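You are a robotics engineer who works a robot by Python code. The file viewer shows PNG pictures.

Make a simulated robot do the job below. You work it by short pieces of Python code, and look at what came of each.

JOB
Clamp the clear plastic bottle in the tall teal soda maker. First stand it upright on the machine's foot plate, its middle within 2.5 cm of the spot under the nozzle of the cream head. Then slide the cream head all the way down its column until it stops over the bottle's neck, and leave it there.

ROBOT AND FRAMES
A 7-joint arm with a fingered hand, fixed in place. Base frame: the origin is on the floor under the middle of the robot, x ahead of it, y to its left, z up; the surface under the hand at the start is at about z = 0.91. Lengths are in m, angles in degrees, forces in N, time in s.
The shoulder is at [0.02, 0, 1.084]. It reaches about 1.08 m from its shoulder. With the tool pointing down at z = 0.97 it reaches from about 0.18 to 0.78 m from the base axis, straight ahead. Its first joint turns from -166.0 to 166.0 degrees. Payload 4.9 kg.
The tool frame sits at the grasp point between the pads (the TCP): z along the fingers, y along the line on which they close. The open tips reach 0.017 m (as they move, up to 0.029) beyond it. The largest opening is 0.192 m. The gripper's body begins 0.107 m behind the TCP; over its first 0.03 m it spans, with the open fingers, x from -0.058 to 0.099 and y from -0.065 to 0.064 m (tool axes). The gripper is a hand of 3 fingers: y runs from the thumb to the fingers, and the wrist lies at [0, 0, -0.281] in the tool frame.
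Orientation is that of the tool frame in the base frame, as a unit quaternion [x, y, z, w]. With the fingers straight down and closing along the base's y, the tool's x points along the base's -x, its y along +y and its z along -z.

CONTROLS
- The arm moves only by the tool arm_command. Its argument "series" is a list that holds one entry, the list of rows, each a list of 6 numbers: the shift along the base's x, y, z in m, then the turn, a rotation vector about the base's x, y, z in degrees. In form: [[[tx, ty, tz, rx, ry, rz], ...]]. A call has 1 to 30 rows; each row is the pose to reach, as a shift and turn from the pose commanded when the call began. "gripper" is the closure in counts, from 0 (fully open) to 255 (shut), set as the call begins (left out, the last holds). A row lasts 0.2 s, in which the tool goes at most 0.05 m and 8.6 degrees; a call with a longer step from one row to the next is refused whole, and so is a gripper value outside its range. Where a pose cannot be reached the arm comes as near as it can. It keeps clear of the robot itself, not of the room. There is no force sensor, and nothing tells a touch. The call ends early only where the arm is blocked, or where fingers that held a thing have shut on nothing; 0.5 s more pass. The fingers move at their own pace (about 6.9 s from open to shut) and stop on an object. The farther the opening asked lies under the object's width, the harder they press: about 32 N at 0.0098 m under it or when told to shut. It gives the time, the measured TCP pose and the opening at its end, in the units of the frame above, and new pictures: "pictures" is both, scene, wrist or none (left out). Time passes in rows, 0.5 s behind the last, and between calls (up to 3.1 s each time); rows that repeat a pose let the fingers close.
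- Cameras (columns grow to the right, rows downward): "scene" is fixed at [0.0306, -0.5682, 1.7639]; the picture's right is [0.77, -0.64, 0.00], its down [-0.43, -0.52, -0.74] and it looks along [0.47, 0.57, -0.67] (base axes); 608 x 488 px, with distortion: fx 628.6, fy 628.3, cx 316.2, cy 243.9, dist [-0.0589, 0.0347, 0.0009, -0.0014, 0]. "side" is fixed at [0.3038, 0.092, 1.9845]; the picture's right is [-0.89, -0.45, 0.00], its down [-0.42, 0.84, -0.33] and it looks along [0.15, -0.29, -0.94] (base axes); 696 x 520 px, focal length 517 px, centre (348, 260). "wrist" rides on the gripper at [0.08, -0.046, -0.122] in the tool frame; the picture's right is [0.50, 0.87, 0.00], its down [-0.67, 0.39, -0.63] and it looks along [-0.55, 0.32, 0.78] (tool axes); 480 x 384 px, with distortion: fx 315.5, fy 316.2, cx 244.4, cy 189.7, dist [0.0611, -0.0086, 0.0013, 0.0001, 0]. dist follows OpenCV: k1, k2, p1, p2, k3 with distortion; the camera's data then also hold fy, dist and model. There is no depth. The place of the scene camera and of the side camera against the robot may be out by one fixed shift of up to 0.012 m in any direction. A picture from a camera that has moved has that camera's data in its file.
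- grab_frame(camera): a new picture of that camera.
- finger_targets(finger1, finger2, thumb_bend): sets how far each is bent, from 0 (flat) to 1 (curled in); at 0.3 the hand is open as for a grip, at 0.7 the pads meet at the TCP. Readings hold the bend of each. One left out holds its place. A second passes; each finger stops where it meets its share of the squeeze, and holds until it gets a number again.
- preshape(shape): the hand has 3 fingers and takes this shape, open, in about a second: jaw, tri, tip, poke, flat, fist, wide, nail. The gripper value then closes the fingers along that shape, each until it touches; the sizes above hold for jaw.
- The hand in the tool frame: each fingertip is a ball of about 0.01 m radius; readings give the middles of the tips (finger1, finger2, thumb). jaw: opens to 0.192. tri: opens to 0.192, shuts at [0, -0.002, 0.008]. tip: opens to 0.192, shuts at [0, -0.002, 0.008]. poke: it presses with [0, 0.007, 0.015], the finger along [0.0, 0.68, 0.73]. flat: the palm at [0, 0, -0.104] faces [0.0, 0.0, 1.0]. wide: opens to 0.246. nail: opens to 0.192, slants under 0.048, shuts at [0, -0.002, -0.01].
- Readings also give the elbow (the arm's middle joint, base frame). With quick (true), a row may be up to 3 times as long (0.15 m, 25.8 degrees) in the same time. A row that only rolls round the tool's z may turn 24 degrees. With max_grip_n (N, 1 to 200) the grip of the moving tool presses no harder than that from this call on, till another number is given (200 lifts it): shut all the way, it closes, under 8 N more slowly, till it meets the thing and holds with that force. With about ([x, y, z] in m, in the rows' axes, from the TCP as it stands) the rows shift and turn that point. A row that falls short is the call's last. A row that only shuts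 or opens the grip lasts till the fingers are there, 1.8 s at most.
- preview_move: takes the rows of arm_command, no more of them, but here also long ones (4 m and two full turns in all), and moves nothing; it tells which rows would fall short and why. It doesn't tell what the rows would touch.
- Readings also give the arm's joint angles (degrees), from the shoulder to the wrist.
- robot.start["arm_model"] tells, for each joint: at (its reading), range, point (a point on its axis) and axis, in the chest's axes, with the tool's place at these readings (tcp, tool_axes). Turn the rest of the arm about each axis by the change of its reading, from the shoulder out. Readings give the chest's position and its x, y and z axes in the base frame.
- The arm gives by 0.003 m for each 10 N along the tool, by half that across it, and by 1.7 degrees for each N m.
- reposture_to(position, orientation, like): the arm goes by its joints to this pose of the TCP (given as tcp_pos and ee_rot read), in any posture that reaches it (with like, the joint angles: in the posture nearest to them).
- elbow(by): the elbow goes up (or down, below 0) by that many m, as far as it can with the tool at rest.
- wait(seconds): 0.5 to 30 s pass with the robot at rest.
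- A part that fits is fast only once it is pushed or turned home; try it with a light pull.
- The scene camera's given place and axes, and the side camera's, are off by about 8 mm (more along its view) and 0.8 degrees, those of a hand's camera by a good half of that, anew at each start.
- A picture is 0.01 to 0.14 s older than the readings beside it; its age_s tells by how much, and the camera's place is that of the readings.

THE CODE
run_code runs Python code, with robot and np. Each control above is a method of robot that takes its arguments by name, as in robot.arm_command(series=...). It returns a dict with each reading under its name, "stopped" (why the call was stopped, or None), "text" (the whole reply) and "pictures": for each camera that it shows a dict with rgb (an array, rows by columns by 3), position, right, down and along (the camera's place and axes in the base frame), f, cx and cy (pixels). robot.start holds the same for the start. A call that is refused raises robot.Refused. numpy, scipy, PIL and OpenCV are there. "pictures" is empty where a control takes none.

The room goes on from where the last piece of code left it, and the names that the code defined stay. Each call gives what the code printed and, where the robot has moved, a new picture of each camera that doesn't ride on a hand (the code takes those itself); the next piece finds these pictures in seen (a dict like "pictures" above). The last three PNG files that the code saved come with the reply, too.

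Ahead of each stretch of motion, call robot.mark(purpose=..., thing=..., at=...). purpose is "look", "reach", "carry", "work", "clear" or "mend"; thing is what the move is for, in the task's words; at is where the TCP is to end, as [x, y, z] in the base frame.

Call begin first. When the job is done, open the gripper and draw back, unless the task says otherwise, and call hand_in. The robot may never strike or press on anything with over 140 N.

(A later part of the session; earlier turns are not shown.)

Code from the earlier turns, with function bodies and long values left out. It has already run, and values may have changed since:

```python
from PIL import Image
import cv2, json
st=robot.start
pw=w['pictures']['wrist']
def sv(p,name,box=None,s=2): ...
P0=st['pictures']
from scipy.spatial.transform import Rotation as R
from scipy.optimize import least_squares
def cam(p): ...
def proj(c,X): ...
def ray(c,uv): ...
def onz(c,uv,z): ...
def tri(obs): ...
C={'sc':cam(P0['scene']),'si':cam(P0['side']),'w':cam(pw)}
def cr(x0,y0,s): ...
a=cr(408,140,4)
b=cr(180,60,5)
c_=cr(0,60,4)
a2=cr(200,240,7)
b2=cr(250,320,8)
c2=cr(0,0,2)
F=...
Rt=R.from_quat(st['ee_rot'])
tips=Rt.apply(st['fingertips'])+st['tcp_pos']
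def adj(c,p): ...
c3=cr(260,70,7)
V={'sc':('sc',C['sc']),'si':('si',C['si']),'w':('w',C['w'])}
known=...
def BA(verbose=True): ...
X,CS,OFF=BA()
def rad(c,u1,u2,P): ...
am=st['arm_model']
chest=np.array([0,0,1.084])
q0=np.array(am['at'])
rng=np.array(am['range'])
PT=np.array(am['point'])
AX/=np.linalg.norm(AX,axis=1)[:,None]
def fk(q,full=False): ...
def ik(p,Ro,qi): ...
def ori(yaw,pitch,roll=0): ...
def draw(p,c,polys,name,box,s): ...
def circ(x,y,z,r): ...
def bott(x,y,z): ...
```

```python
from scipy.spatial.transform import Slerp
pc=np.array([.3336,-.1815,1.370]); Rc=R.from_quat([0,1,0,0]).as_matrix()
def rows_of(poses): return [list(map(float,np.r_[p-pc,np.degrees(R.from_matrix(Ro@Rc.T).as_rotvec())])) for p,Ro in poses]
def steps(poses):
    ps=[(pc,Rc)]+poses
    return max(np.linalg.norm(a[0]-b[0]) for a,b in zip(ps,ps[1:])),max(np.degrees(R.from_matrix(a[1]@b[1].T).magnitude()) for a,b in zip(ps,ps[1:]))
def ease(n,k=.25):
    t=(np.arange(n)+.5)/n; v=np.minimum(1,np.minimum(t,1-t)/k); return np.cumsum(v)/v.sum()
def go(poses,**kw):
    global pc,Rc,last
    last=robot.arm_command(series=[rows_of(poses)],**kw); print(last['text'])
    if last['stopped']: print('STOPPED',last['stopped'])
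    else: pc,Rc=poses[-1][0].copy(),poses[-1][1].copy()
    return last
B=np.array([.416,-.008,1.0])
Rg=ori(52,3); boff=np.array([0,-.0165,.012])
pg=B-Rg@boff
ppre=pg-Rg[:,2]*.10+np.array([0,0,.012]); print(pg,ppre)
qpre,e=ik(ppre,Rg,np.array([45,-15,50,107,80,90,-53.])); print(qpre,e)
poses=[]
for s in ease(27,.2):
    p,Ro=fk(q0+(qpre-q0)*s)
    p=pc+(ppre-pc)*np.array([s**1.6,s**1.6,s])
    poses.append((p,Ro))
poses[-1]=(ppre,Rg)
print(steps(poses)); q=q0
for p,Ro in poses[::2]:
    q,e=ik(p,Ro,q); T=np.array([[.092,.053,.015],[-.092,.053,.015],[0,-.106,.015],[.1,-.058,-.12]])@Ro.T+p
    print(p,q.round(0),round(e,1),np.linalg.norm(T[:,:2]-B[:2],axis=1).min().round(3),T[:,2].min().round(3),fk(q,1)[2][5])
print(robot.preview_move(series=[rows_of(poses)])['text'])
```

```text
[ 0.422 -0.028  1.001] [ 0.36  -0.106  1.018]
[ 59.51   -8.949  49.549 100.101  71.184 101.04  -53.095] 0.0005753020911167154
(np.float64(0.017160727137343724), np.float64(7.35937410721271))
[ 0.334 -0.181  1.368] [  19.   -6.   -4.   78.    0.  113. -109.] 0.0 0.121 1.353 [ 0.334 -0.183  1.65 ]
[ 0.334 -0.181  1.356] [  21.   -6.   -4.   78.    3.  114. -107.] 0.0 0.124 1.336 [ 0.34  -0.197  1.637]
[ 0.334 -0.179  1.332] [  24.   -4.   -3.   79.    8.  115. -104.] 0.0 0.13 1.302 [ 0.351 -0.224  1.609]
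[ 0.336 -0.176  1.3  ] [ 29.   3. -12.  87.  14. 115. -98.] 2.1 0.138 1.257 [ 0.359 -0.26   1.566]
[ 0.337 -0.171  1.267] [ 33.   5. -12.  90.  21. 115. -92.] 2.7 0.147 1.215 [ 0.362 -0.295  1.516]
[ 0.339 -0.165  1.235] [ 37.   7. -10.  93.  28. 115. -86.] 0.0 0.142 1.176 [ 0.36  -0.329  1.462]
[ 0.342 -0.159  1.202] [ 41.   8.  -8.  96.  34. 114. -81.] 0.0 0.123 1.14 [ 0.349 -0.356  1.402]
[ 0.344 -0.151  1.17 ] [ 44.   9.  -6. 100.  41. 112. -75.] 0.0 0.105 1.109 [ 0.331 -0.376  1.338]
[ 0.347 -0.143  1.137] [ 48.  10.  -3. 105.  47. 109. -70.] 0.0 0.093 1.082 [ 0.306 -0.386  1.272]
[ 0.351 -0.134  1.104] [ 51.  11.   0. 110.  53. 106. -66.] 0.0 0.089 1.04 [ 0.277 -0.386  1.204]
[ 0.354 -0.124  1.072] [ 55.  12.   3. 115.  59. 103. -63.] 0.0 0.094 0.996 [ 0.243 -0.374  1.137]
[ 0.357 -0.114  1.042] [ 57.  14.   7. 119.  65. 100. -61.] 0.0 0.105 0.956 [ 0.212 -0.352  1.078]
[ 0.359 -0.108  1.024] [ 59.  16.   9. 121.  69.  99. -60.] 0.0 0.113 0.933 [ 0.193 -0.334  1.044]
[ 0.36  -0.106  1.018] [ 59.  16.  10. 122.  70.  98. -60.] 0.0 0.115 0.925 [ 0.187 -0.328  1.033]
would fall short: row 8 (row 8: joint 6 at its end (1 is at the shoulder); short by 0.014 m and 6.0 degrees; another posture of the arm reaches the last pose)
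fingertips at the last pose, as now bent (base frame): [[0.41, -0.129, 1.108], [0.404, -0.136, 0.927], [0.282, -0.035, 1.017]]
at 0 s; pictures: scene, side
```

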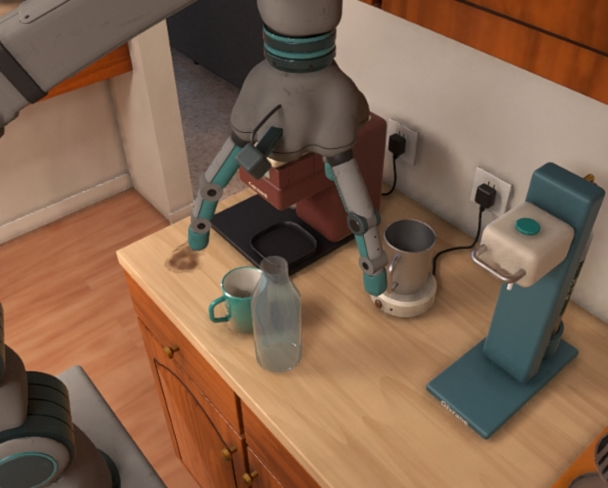

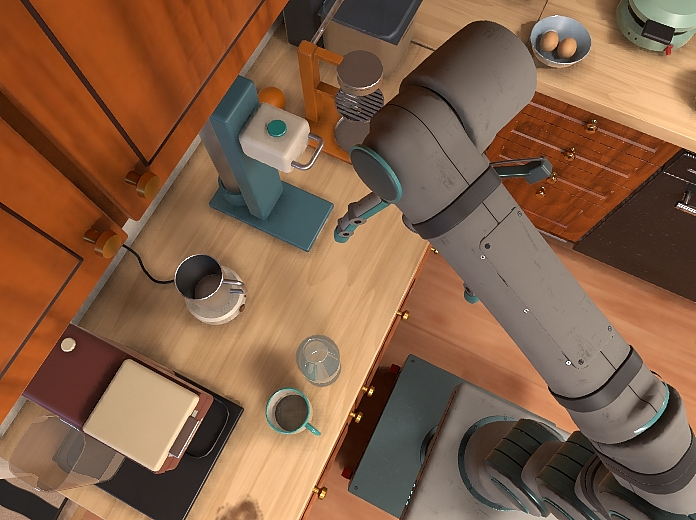

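```python
ppre=pg-Rg[:,2]*.085+np.array([0,0,.015])
qpre,e=ik(ppre,Rg,np.array([57,0,30,112,70,98,-58.])); print(qpre,e)
cands={}
for bump in (0,6,12):
    poses=[]
    for s in ease(26,.2):
        q=q0+(qpre-q0)*s; q[5]-=bump*np.sin(np.pi*s**.75)
        poses.append(fk(q))
    poses[-1]=(ppre,Rg); cands[bump]=poses
    print(bump,steps(poses))
    for p,Ro in poses[1::3]:
        T=np.array([[.092,.053,.015],[-.092,.053,.015],[0,-.106,.015],[.1,-.058,-.12]])@Ro.T+p
        print(p,np.linalg.norm(T[:,:2]-B[:2],axis=1).min().round(3),T[:,2].min().round(3),T[:,0].max().round(3))
    print(robot.preview_move(series=[rows_of(poses)])['text'])
```

```text
[ 57.479   2.359  30.984 111.609  72.174  98.537 -56.798] 7.603305975129637e-05
0 (np.float64(0.026696481982523376), np.float64(7.714507078095787))
[ 0.336 -0.181  1.359] 0.122 1.342 0.429
[ 0.346 -0.175  1.304] 0.127 1.272 0.443
[ 0.351 -0.161  1.229] 0.133 1.178 0.454
[ 0.351 -0.142  1.165] 0.121 1.103 0.455
[ 0.35  -0.122  1.114] 0.09 1.051 0.45
[ 0.353 -0.104  1.076] 0.064 1.021 0.441
[ 0.36  -0.094  1.047] 0.062 0.973 0.43
[ 0.367 -0.093  1.027] 0.091 0.938 0.421
[ 0.369 -0.094  1.02 ] 0.104 0.927 0.423
every row is in reach
fingertips at the last pose, as now bent (base frame): [[0.419, -0.117, 1.111], [0.413, -0.125, 0.929], [0.291, -0.023, 1.02]]
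6 (np.float64(0.028361689952728485), np.float64(7.792763655631981))
[ 0.341 -0.182  1.359] 0.124 1.342 0.434
[ 0.362 -0.181  1.302] 0.139 1.272 0.46
[ 0.375 -0.172  1.223] 0.136 1.173 0.48
[ 0.375 -0.155  1.154] 0.103 1.092 0.481
[ 0.371 -0.134  1.101] 0.075 1.037 0.47
[ 0.366 -0.113  1.064] 0.057 1.009 0.453
[ 0.366 -0.099  1.039] 0.063 0.966 0.435
[ 0.368 -0.094  1.024] 0.091 0.936 0.421
[ 0.369 -0.094  1.02 ] 0.104 0.927 0.423
every row is in reach
fingertips at the last pose, as now bent (base frame): [[0.419, -0.117, 1.111], [0.413, -0.125, 0.929], [0.291, -0.023, 1.02]]
12 (np.float64(0.030017458991938833), np.float64(7.925126631744802))
[ 0.345 -0.184  1.359] 0.126 1.343 0.438
[ 0.378 -0.187  1.302] 0.152 1.272 0.477
[ 0.399 -0.183  1.219] 0.123 1.17 0.505
[ 0.4   -0.169  1.146] 0.09 1.084 0.506
[ 0.39  -0.148  1.09 ] 0.066 1.024 0.49
[ 0.379 -0.124  1.052] 0.055 0.995 0.465
[ 0.372 -0.104  1.031] 0.066 0.958 0.44
[ 0.37  -0.095  1.022] 0.092 0.934 0.422
[ 0.369 -0.094  1.02 ] 0.104 0.927 0.423
every row is in reach
fingertips at the last pose, as now bent (base frame): [[0.419, -0.117, 1.111], [0.413, -0.125, 0.929], [0.291, -0.023, 1.02]]
at 0 s; pictures: scene, side
```

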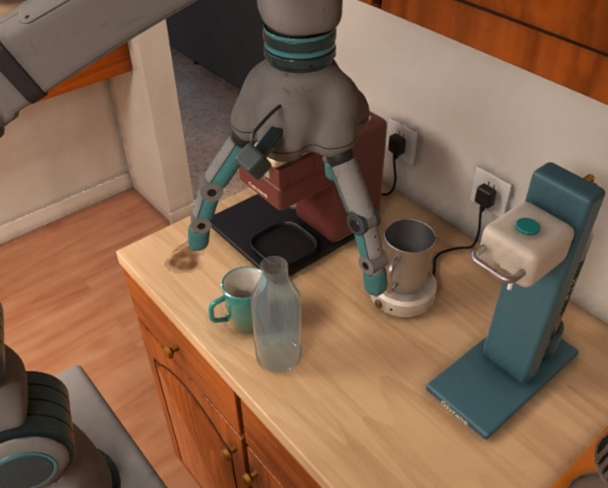

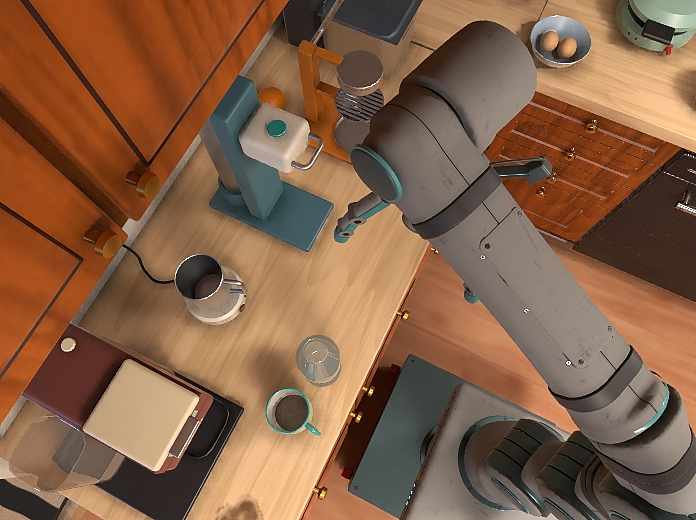

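```python
poses=[]
for s in ease(26,.2):
    p,Ro=fk(q0+(qpre-q0)*s)
    poses.append((p+np.array([0,-.022,0])*np.sin(np.pi*s**2.2),Ro))
poses[-1]=(ppre,Rg)
dm=min(np.linalg.norm((np.array([[.075,.043,.018],[-.075,.043,.018],[0,-.086,.018]])@Ro.T+p)[:,:2]-B[:2],axis=1).min() for p,Ro in poses)
t=robot.preview_move(series=[rows_of(poses)])['text']; print(dm,steps(poses),t)
if 'every row' in t and dm>.072:
    robot.mark(purpose='reach',thing='clear plastic bottle',at=pg.tolist())
    r=go(poses,gripper=60,pictures='wrist')
    pw1=r['pictures']['wrist']; sv(pw1,'w.png',s=2); r1=r
```

```text
0.08031992994902679 (np.float64(0.02660410341261275), np.float64(7.714507078095787)) every row is in reach
fingertips at the last pose, as now bent (base frame): [[0.419, -0.117, 1.111], [0.413, -0.125, 0.929], [0.291, -0.023, 1.02]]
clock: 5.5
tcp_pos: [0.3698, -0.094, 1.0201]
ee_rot: [0.651, 0.318, 0.619, -0.303]
opening: 0.1449
shape: jaw
bend: [0.39, 0.39, 0.4]
fingertips: [[0.072, 0.0421, 0.0079], [-0.0729, 0.0418, 0.008], [-0.0002, -0.0835, 0.0085]]
joint angles: [57.3, 7.2, 23.3, 115.7, 72.1, 98.2, -57.9]
elbow: [0.0995, -0.1258, 1.3986]
joints allow a turn about the tool's z of: [230.0, -120.0]
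chest position: [-0.0006, -0.0002, 1.0842]
chest axes: [[1.0, 0.0, 0.0], [0.0, 1.0, 0.0], [0.0, 0.0, 1.0]]
at 6 s; pictures: scene, side, w.png
```

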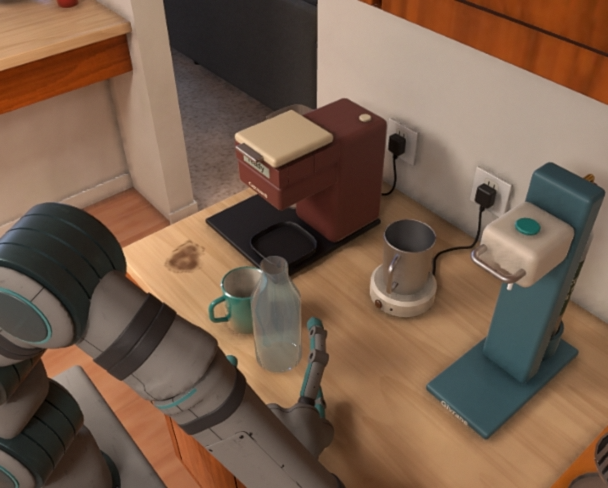

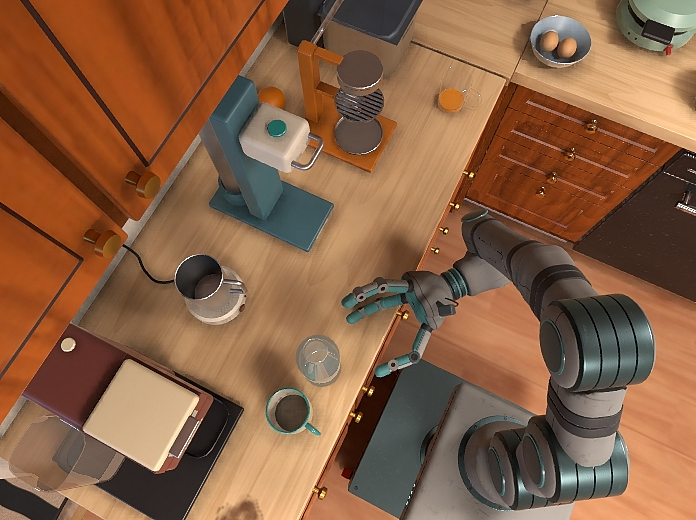

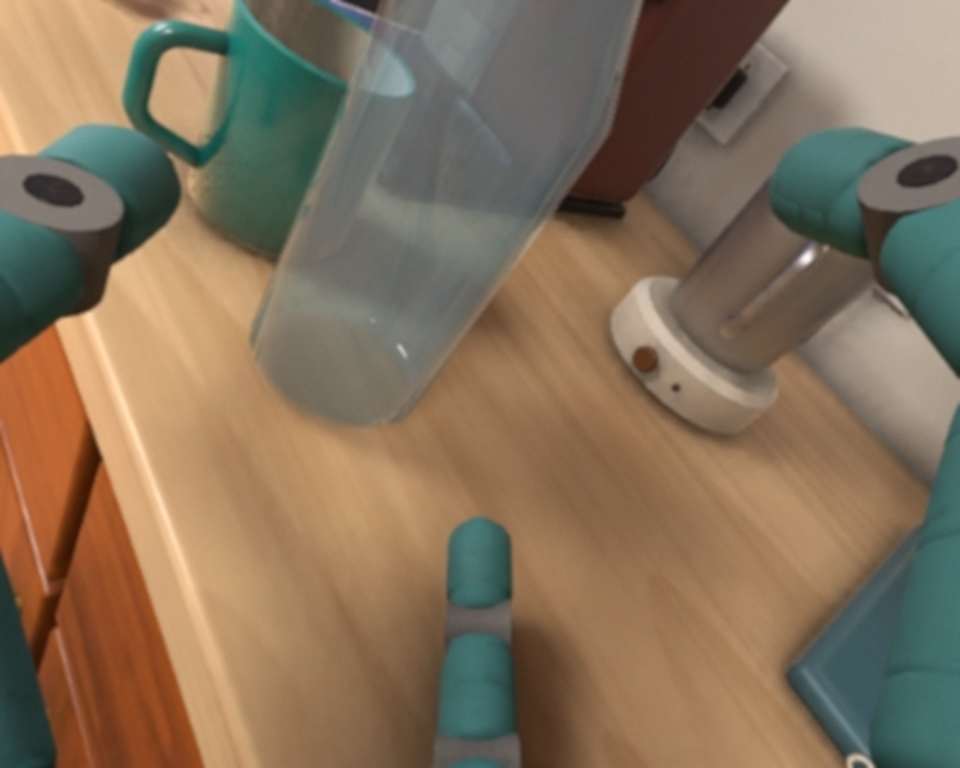

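```python
S1=seen
tips1=R.from_quat(r1['ee_rot']).apply(r1['fingertips'])+r1['tcp_pos']
V['w1']=('w',cam(pw1)); cw1=adj(cam(pw1),OFF[2])
print(onz(CS['si'],(451,100),.92))
draw(pw1,cw1,bott(.416,-.008,.912)+[X['plFL'][None]]+[t[None] for t in tips1]+[circ(*X['mug'],.041)],'w.png',(0,0,480,384),2.5)
draw(S1['scene'],CS['sc'],[t[None] for t in tips1],'sc.png',(210,290,360,430),7)
draw(S1['side'],CS['si'],[t[None] for t in tips1],'si.png',(290,250,470,400),6)
for n in('sc','si'): print(proj(CS[n],tips1))
print(proj(cw1,tips1))
```

```text
[ 0.43  -0.718  0.92 ]
[[314.764 324.892]
 [314.651 388.533]
 [231.183 360.358]]
[[346.315 303.346]
 [349.817 319.438]
 [377.331 372.334]]
[[407.809  94.082]
 [236.188 274.712]
 [ 58.044  90.704]]
at 6 s; pictures: w.png, sc.png, si.png
```

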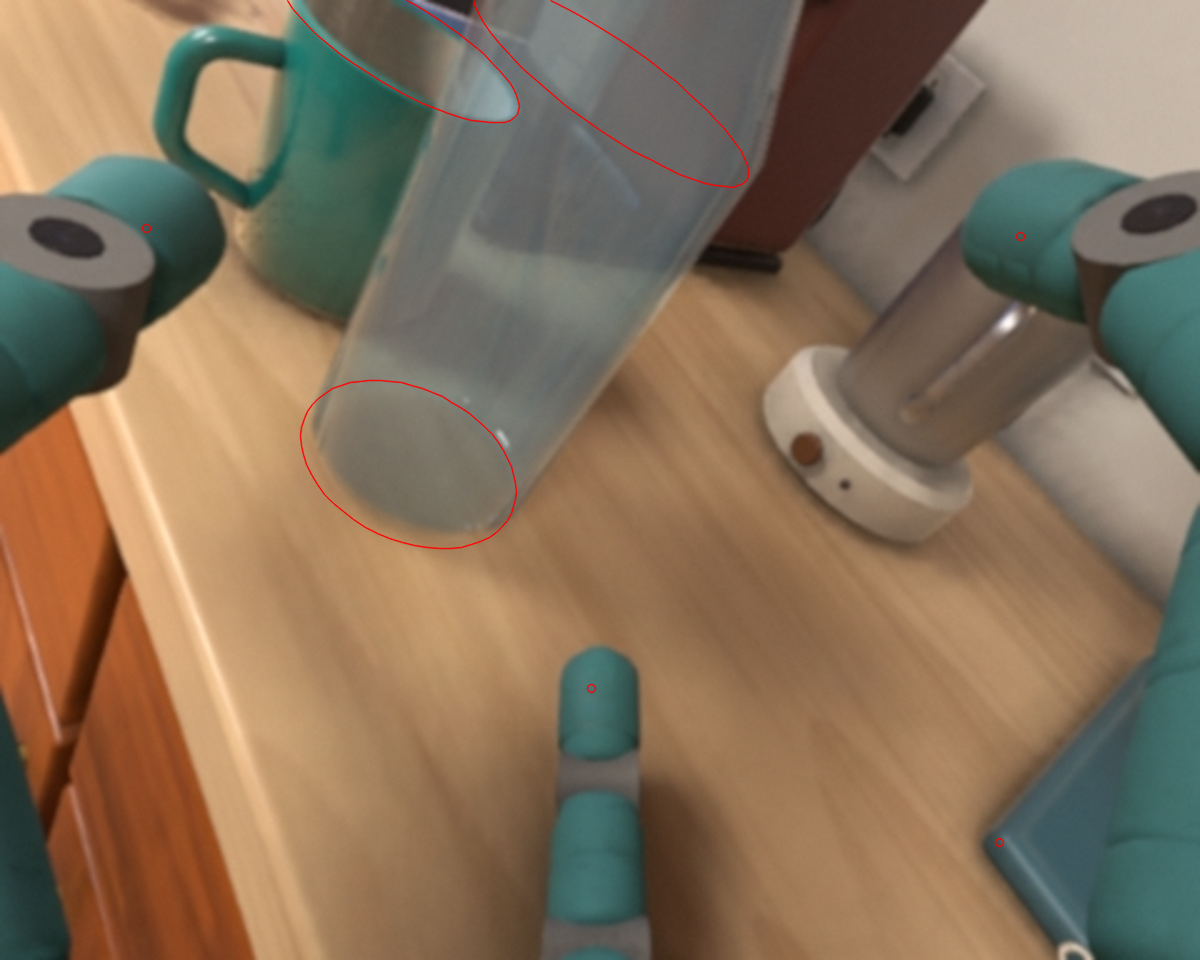

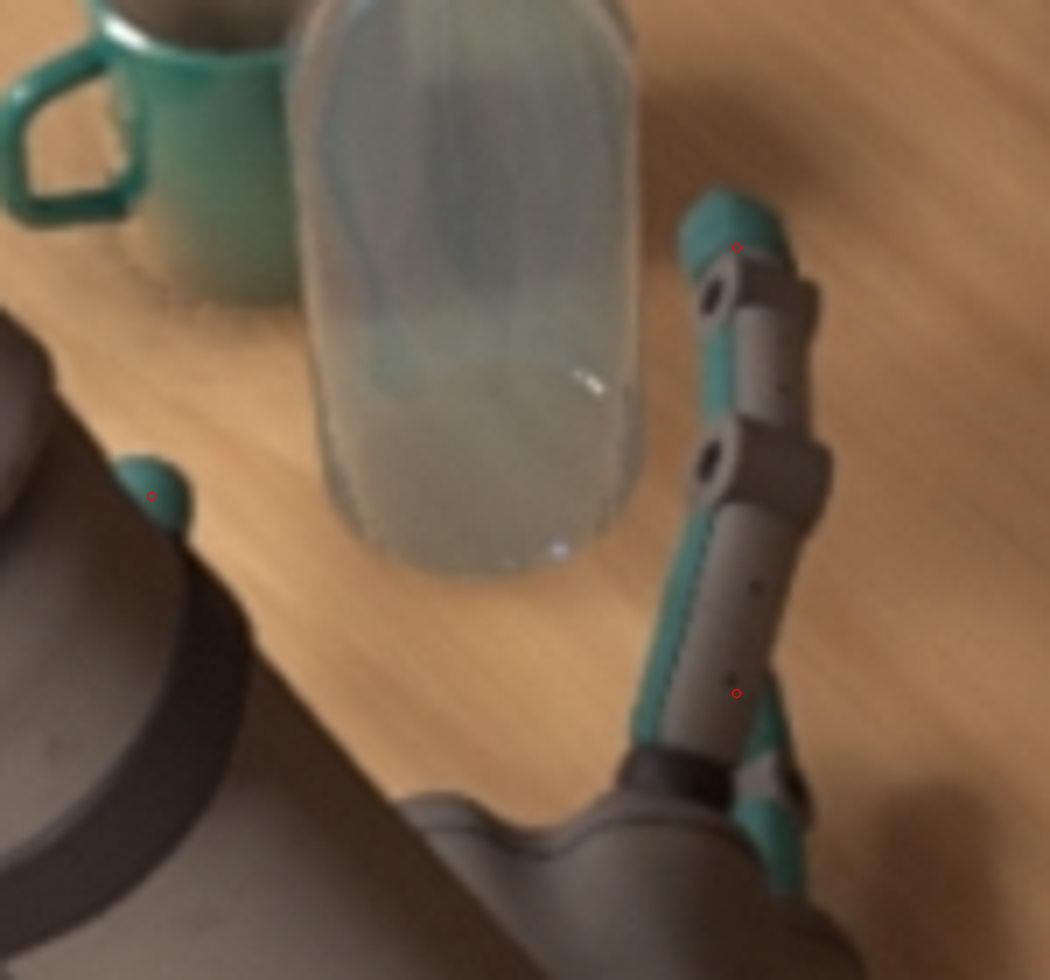

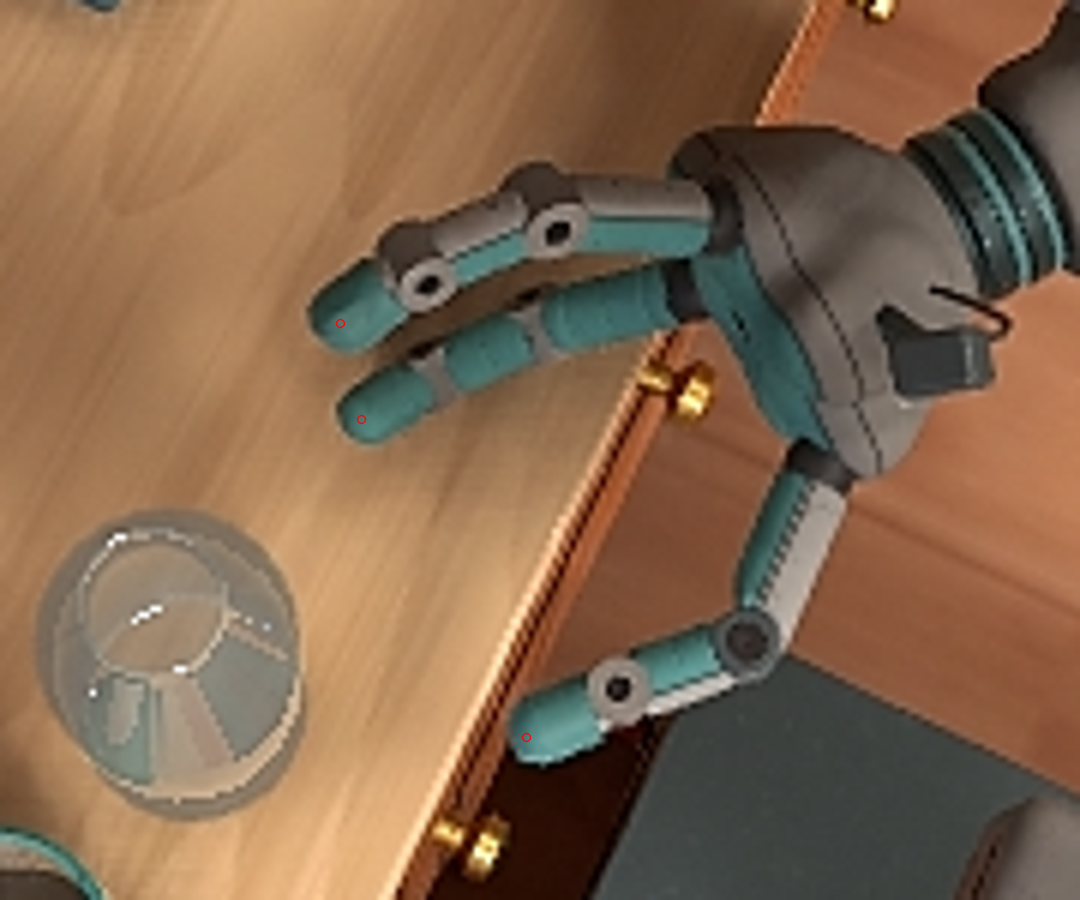

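```python
d1=cr(0,0,2.5); a4=cr(160,180,4); b4=cr(290,250,6); a5=cr(210,290,7)
F['plFL']['w1']=d1(995,840)
F['knob']=dict(w1=d1(806,449),sc=a4(873,494),w=c2(463,351))
F['led']=dict(w1=d1(845,484),sc=a4(924,518),w=c2(439,346))
known+= [('w1',tips1[1],d1(599,686),1.5),('si',tips1[0],b4(342,319),1),('si',tips1[1],b4(367,414),1),('si',tips1[2],b4(538,733),1),('sc',tips1[0],a5(731,240),1.5),('sc',tips1[2],a5(146,499),1.5)]
X,CS,OFF=BA()
# bottle axis and radius from silhouette rays
sil=[('w1',d1(476,5)),('w1',d1(425,135)),('w1',d1(330,370)),('w1',d1(755,183)),('w1',d1(640,340)),('w1',d1(535,485)),('sc',a2(360,470)),('sc',a2(388,780)),('sc',a2(708,470)),('sc',a2(714,770)),('si',b2(366,300)),('si',b2(722,300))]
def rr(x):
    o=[]
    for n,uv in sil:
        v=ray(CS[n],uv)[:2]; v/=np.linalg.norm(v); d=x[:2]-CS[n]['t'][:2]; o.append(abs(v[0]*d[1]-v[1]*d[0])-x[2])
    return o
s=least_squares(rr,[.416,-.008,.039]); np.set_printoptions(precision=4); print(s.x,s.fun)
v=ray(CS['w1'],d1(764,165)); t=((s.x[:2]-CS['w1']['t'][:2])@v[:2])/(v[:2]@v[:2]); print('shoulder',CS['w1']['t']+t*v)
bx,by,br=s.x
draw(pw1,CS['w1'],[circ(bx,by,.922,br),circ(bx,by,.912,br-.006)],'w.png',(100,120,240,240),7)
```

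```text
14.12846972687722
[-0.161 -0.632 -0.436] [-0.005 -0.011 -0.009]
[ 0.464  0.209 -0.148] [ 0.001 -0.005 -0.002]
[ 0.045 -0.433  0.108] [ 0.002 -0.003  0.002]
plFL [ 0.561 -0.217  0.92 ] {'sc': [-0.1, -0.4], 'si': [0.1, -0.1], 'w': [-0.1, -0.2], 'w1': [0.0, 0.0]}
plFR [ 0.562 -0.34   0.92 ] {'sc': [-0.1, 0.4], 'si': [-0.2, 0.2], 'w': [-0.2, 0.3]}
plBL [ 0.815 -0.217  0.92 ] {'si': [0.0, 0.3], 'w': [-0.3, 0.1]}
btn [ 0.619 -0.279  1.273] {'sc': [-0.2, 0.5], 'si': [-0.1, -0.1], 'w': [-0.0, 0.4]}
noz [ 0.618 -0.279  1.159] {'sc': [-0.1, 0.2], 'w': [-0.0, 0.2]}
hL [ 0.58  -0.248  1.238] {'sc': [-0.1, -0.6], 'si': [-0.0, -0.0], 'w': [-0.2, -0.4]}
hR [ 0.58  -0.309  1.239] {'sc': [0.3, -0.4], 'si': [0.1, -0.8], 'w': [0.6, -0.6]}
colL [ 0.681 -0.238  1.304] {'sc': [-0.2, -0.3], 'si': [0.1, -0.3]}
colR [ 0.681 -0.318  1.304] {'sc': [0.5, 0.0], 'si': [0.0, 0.7]}
mouth [ 0.417 -0.007  1.131] {'sc': [-0.3, -0.1], 'si': [-0.6, -0.3], 'w': [0.2, -0.3]}
base [ 0.417 -0.006  0.913] {'sc': [0.1, -0.4], 'si': [0.3, -0.4], 'w': [-1.0, -0.9]}
mug [0.428 0.099 1.006] {'sc': [0.1, -0.1], 'si': [0.2, 0.2], 'w': [-0.1, 0.1]}
jug [ 0.687 -0.04   1.059] {'sc': [0.0, 0.4], 'si': [0.1, 0.0], 'w': [0.1, 0.5]}
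knob [ 0.622 -0.041  0.931] {'w1': [-0.0, -0.2], 'sc': [0.2, 0.2], 'w': [0.1, -0.1]}
led [ 0.629 -0.066  0.932] {'w1': [0.1, 0.2], 'sc': [0.0, -0.0], 'w': [0.3, 0.1]}
sc [ 0.333 -0.225]
sc [-1.244  0.326]
si [0.351 0.611]
si [ 0.734 -0.119]
w [1.278 0.469]
w1 [-1.203  0.312]
si [0.664 0.274]
si [0.146 0.38 ]
si [-0.869 -0.01 ]
sc [0.433 1.007]
sc [ 0.508 -0.432]
[ 0.4156 -0.01    0.0384] [ 0.0004  0.0003  0.0001  0.0009  0.0001 -0.0004  0.0007  0.0014  0.0006  0.0005 -0.0021 -0.0027]
shoulder [ 0.437  -0.0421  1.0619]
at 6 s; pictures: w.png
```

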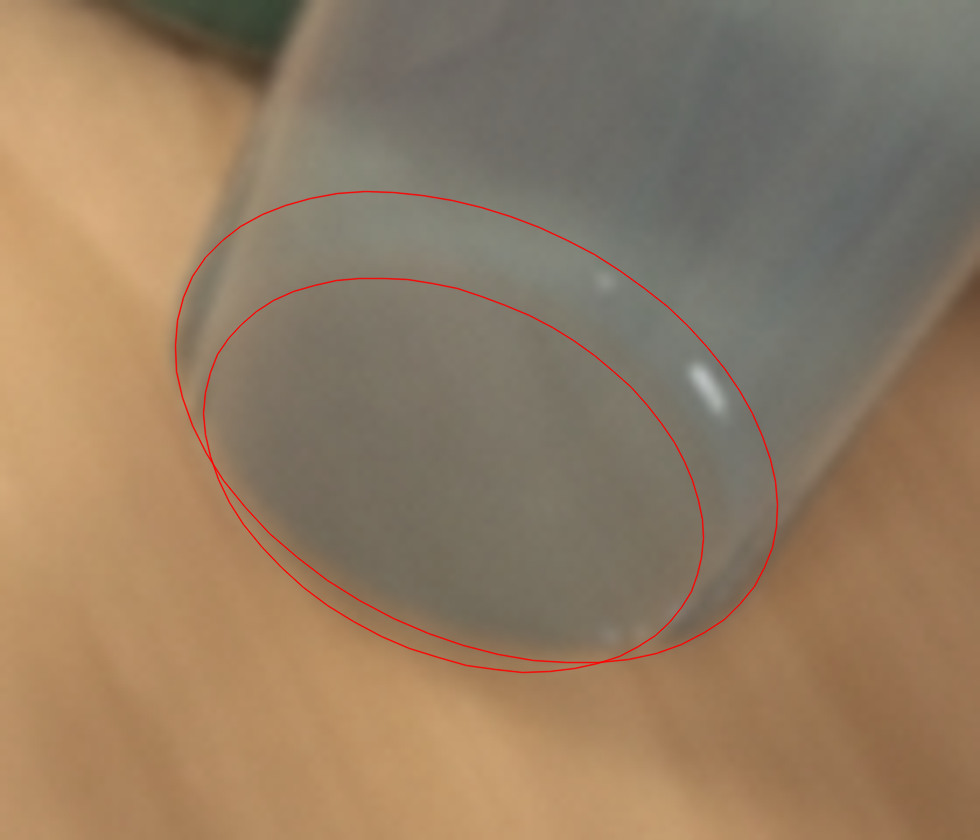

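```python
B=np.array([.417,-.008,1.001]); boff=np.array([0,-.0175,0.0])
Rg=ori(52,2); pg=B-Rg@boff
sl=Slerp([0,1],R.from_matrix([Rc,Rg]))
poses=[(pc+(pg-pc)*s,sl(s).as_matrix()) for s in np.clip(ease(9,.35),0,1)]
robot.mark(purpose='reach',thing='clear plastic bottle',at=pg.tolist())
r=go(poses,gripper=74,pictures='wrist')
pw2=r['pictures']['wrist']; cw2=adj(cam(pw2),OFF[2])
draw(pw2,cw2,[circ(B[0],B[1],z,.039) for z in(.922,.945,1.0,1.058)],'w.png',(0,0,480,384),2)
sv(robot.grab_frame(camera='side')['pictures']['side'],'si.png',(250,280,430,450),6)
```

```text
clock: 7.6
tcp_pos: [0.4323, -0.02, 0.9997]
ee_rot: [0.645, 0.314, 0.626, -0.304]
opening: 0.132
shape: jaw
bend: [0.42, 0.42, 0.43]
fingertips: [[0.0663, 0.0383, 0.0072], [-0.0674, 0.0398, 0.0067], [0.0003, -0.078, 0.0076]]
joint angles: [44.2, 8.0, 25.9, 117.1, 83.8, 91.3, -61.2]
elbow: [0.136, -0.1069, 1.3926]
joints allow a turn about the tool's z of: [230.0, -110.0]
chest position: [-0.0006, -0.0002, 1.0842]
chest axes: [[1.0, 0.0, 0.0], [0.0, 1.0, 0.0], [0.0, 0.0, 1.0]]
at 8 s; pictures: scene, side, w.png, si.png
```

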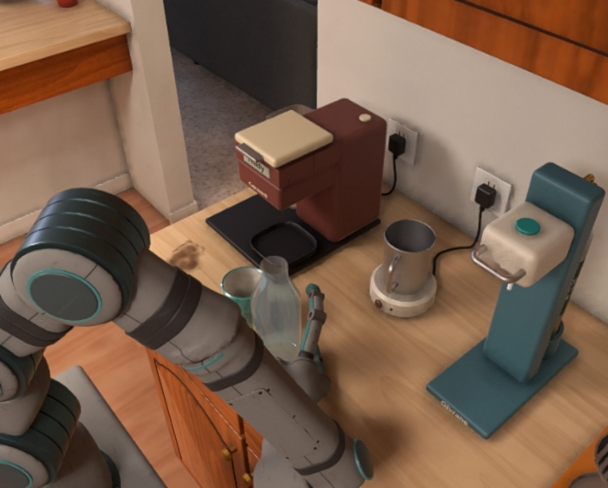

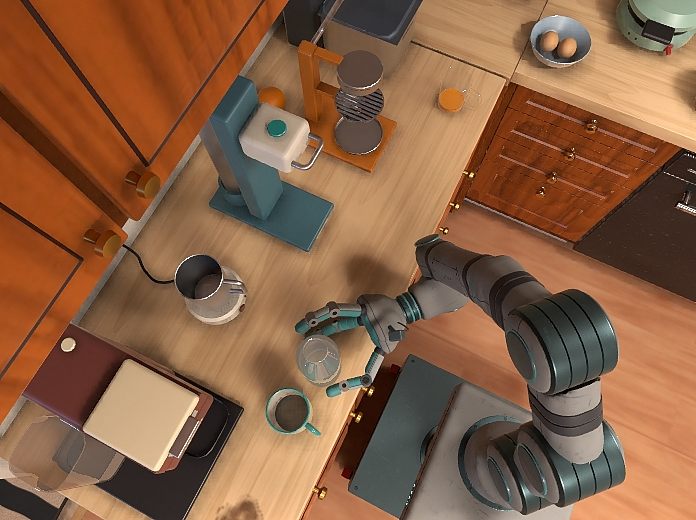

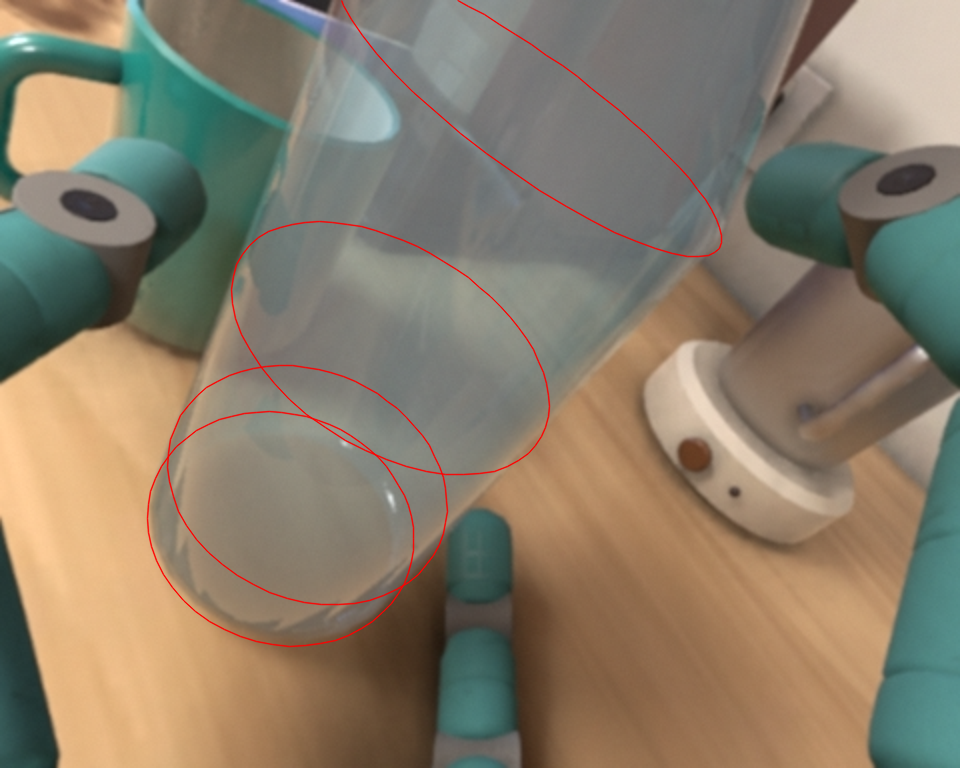

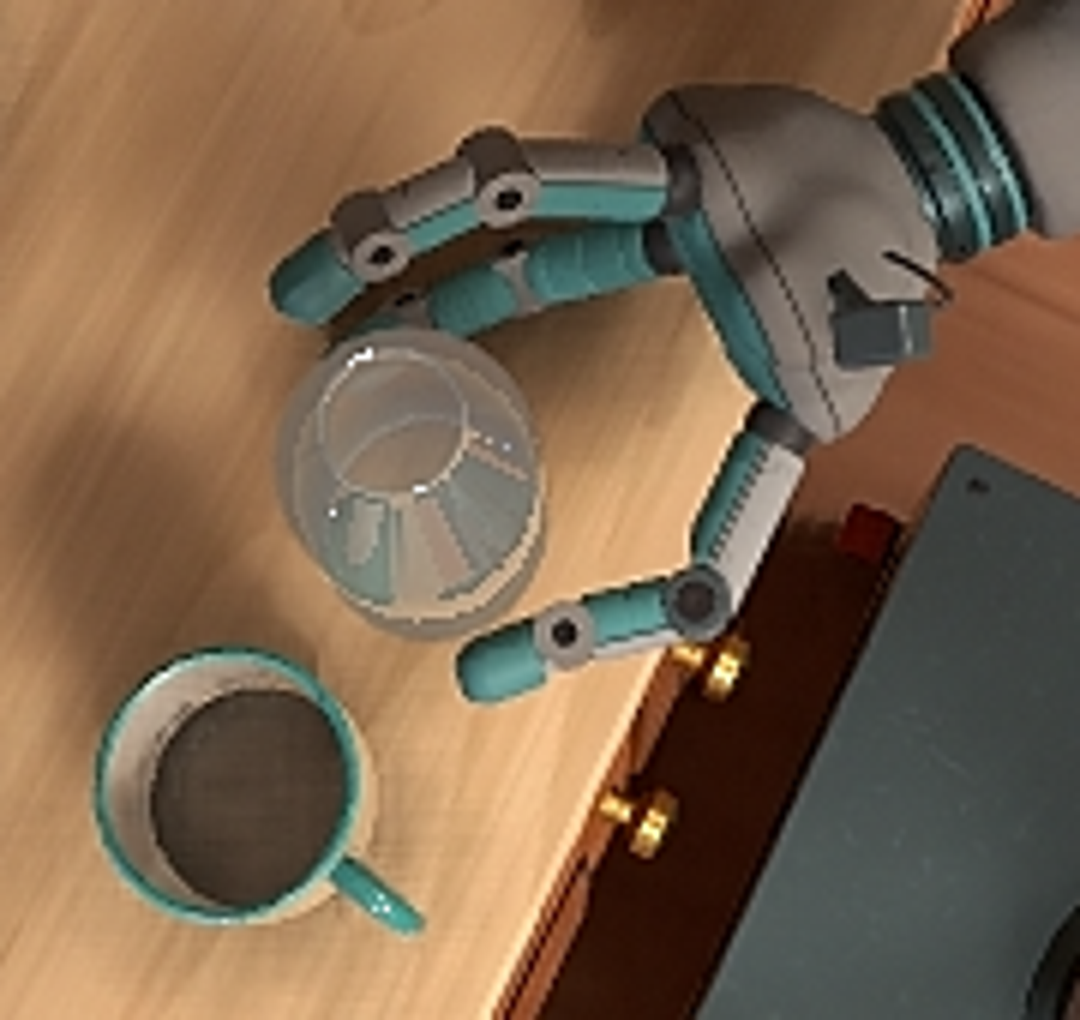

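```python
r=go([(pc,Rc)],gripper=255,max_grip_n=14,pictures='wrist')
pw3=r['pictures']['wrist']; cw3=adj(cam(pw3),OFF[2]); r3=r
draw(pw3,cw3,[circ(B[0],B[1],z,.039) for z in(.922,1.058)],'w.png',(0,0,480,384),2)
def gf(n): return robot.grab_frame(camera=n)['pictures'][n]
draw(gf('side'),CS['si'],[circ(*X['mouth'],.02)],'si.png',(250,280,430,450),6)
draw(gf('scene'),CS['sc'],[circ(*X['mouth'],.02)],'sc.png',(200,240,340,390),7)
```

```text
clock: 10.7
tcp_pos: [0.4322, -0.0201, 0.9998]
ee_rot: [0.646, 0.314, 0.625, -0.304]
opening: 0.0898
shape: jaw
bend: [0.59, 0.59, 0.47]
fingertips: [[0.0287, 0.0238, 0.0054], [-0.0317, 0.0239, 0.004], [-0.0005, -0.0659, 0.0084]]
joint angles: [44.2, 7.9, 25.9, 117.1, 83.8, 91.3, -61.1]
elbow: [0.136, -0.1069, 1.3926]
joints allow a turn about the tool's z of: [230.0, -110.0]
chest position: [-0.0006, -0.0002, 1.0842]
chest axes: [[1.0, 0.0, 0.0], [0.0, 1.0, 0.0], [0.0, 0.0, 1.0]]
at 11 s; pictures: scene, side, w.png, si.png, sc.png
```

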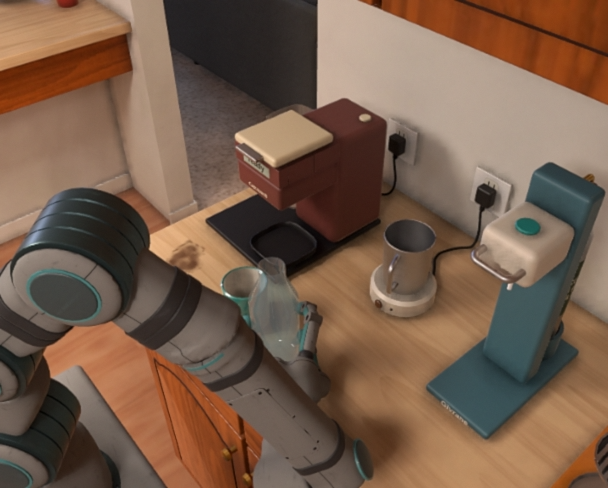

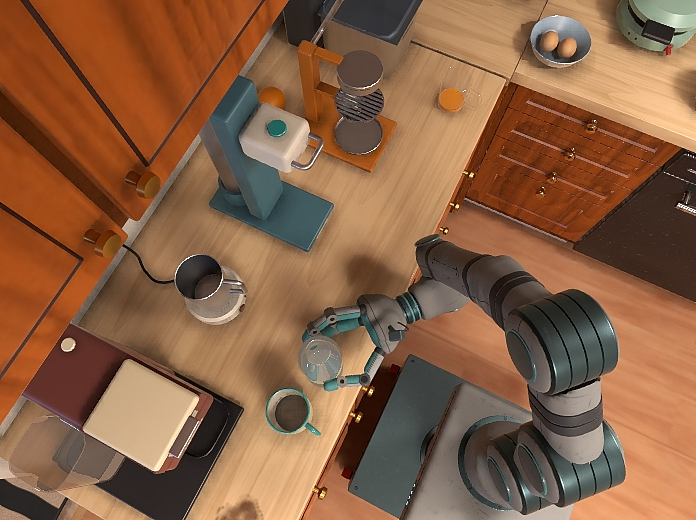

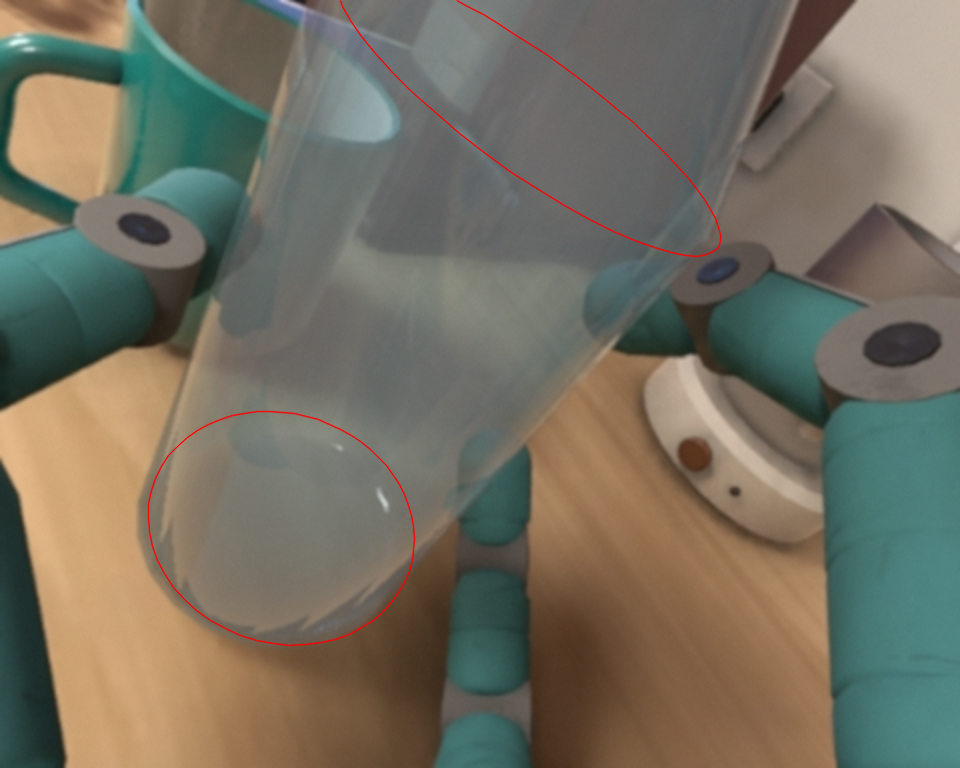

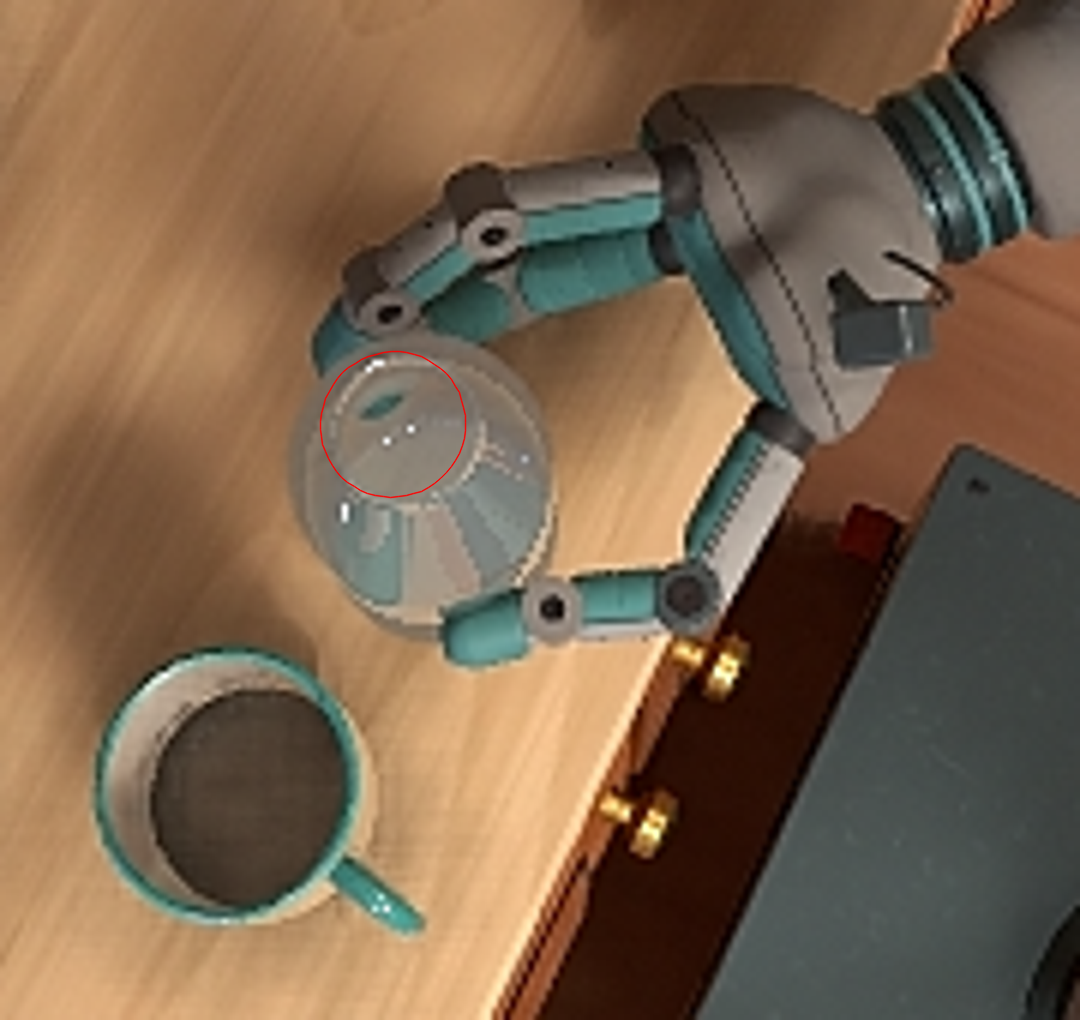

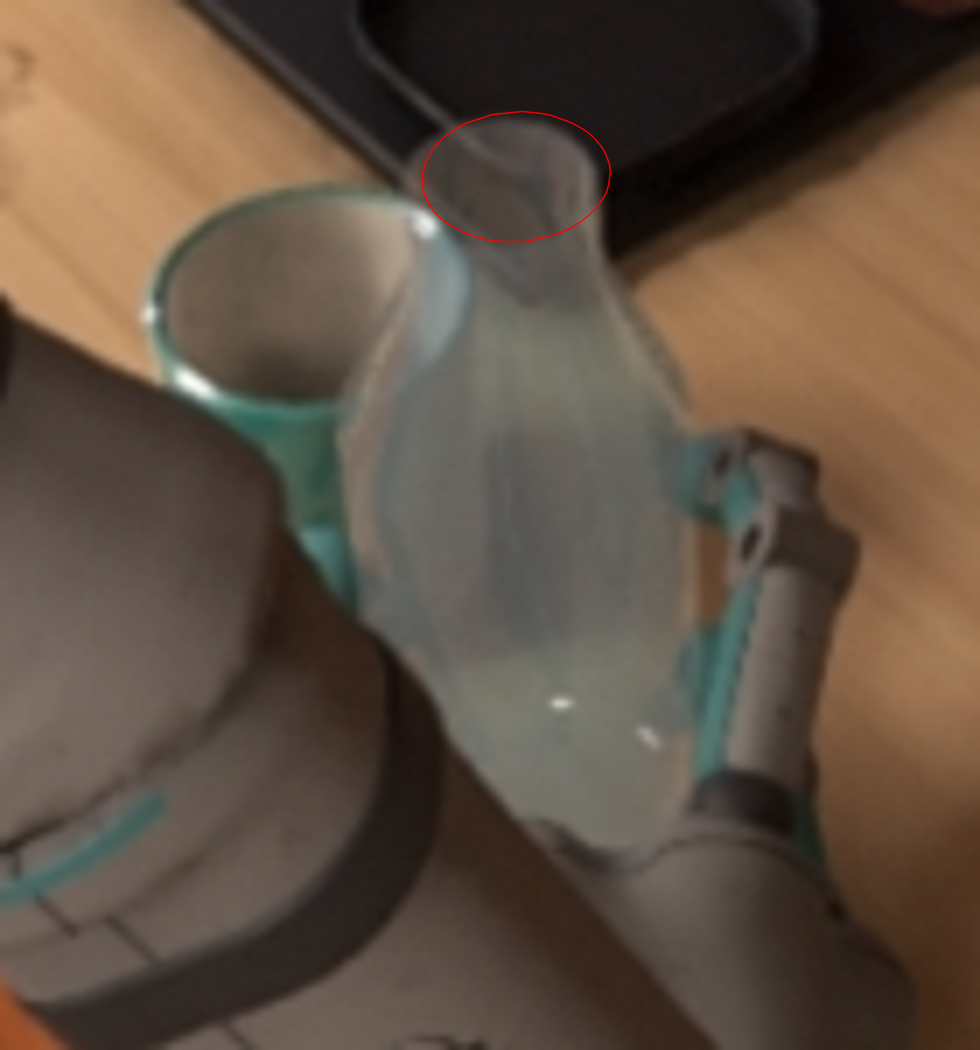

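```python
m3,e=tri([(CS['sc'],a2(500,181)),(CS['si'],cr(250,280,6)(408,432))]); print(m3,e)
Rm3=R.from_quat(r3['ee_rot']).as_matrix(); m_t=Rm3.T@(m3-r3['tcp_pos']); print(m_t)
boff=np.array([0,-.021,-.002]); 
b0=pc+Rc@boff; print(b0)
b3=np.array([.513,-.24,b0[2]+.022])
def bez(P,s): return (1-s)**3*P[0]+3*s*(1-s)**2*P[1]+3*s*s*(1-s)*P[2]+s**3*P[3]
P=[b0,b0+np.array([0,-.005,.06]),np.array([.46,-.19,b0[2]+.032]),b3]
poses=[]
for s in ease(17,.3):
    Ro=ori(52+(20-52)*(3*s*s-2*s**3),2); poses.append((bez(P,s)-Ro@boff,Ro))
t=robot.preview_move(series=[rows_of(poses)])['text']; print(steps(poses),t)
if 'every row' in t:
    robot.mark(purpose='carry',thing='clear plastic bottle',at=[.623,-.299,1.011])
    r=go(poses,pictures='wrist'); r4=r
    pw4=r['pictures']['wrist']; cw4=adj(cam(pw4),OFF[2])
    Rm=R.from_quat(r['ee_rot']).as_matrix(); m4=r['tcp_pos']+Rm@m_t; print(m4)
    draw(pw4,cw4,[circ(m4[0],m4[1],m4[2]-.209,.039),X['plFL'][None],X['plFR'][None]],'w.png',(0,0,480,384),2.5)
    draw(gf('side'),CS['si'],[circ(*m4,.02)],'si.png',(220,100,420,300),5)
    draw(gf('scene'),CS['sc'],[circ(*m4,.02)],'sc.png',(368,200,608,488),4)
```

```text
[ 0.4129 -0.0067  1.1315] [array([-0.3,  0.1]), array([-0.2, -0.2])]
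[ 0.1316 -0.0235 -0.0058]
[ 0.413  -0.0074  1.0011]
(np.float64(0.028651331376971394), np.float64(4.023458967939722)) every row is in reach
fingertips at the last pose, as now bent (base frame): [[0.536, -0.28, 1.052], [0.533, -0.281, 0.992], [0.507, -0.194, 1.023]]
clock: 14.6
tcp_pos: [0.5206, -0.2599, 1.0212]
ee_rot: [0.708, 0.125, 0.684, -0.121]
opening: 0.0906
shape: jaw
bend: [0.6, 0.59, 0.46]
fingertips: [[0.0301, 0.0212, 0.0051], [-0.0318, 0.0211, 0.0052], [0.0006, -0.0683, 0.0068]]
joint angles: [57.5, 14.5, 22.9, 104.1, 98.5, 80.7, -51.9]
elbow: [0.1184, -0.1593, 1.3785]
joints allow a turn about the tool's z of: [220.0, -120.0]
chest position: [-0.0005, -0.0002, 1.0842]
chest axes: [[1.0, 0.0, -0.0001], [0.0, 1.0, 0.0], [0.0001, 0.0, 1.0]]
[ 0.5114 -0.2383  1.1529]
at 15 s; pictures: scene, side, w.png, si.png, sc.png
```

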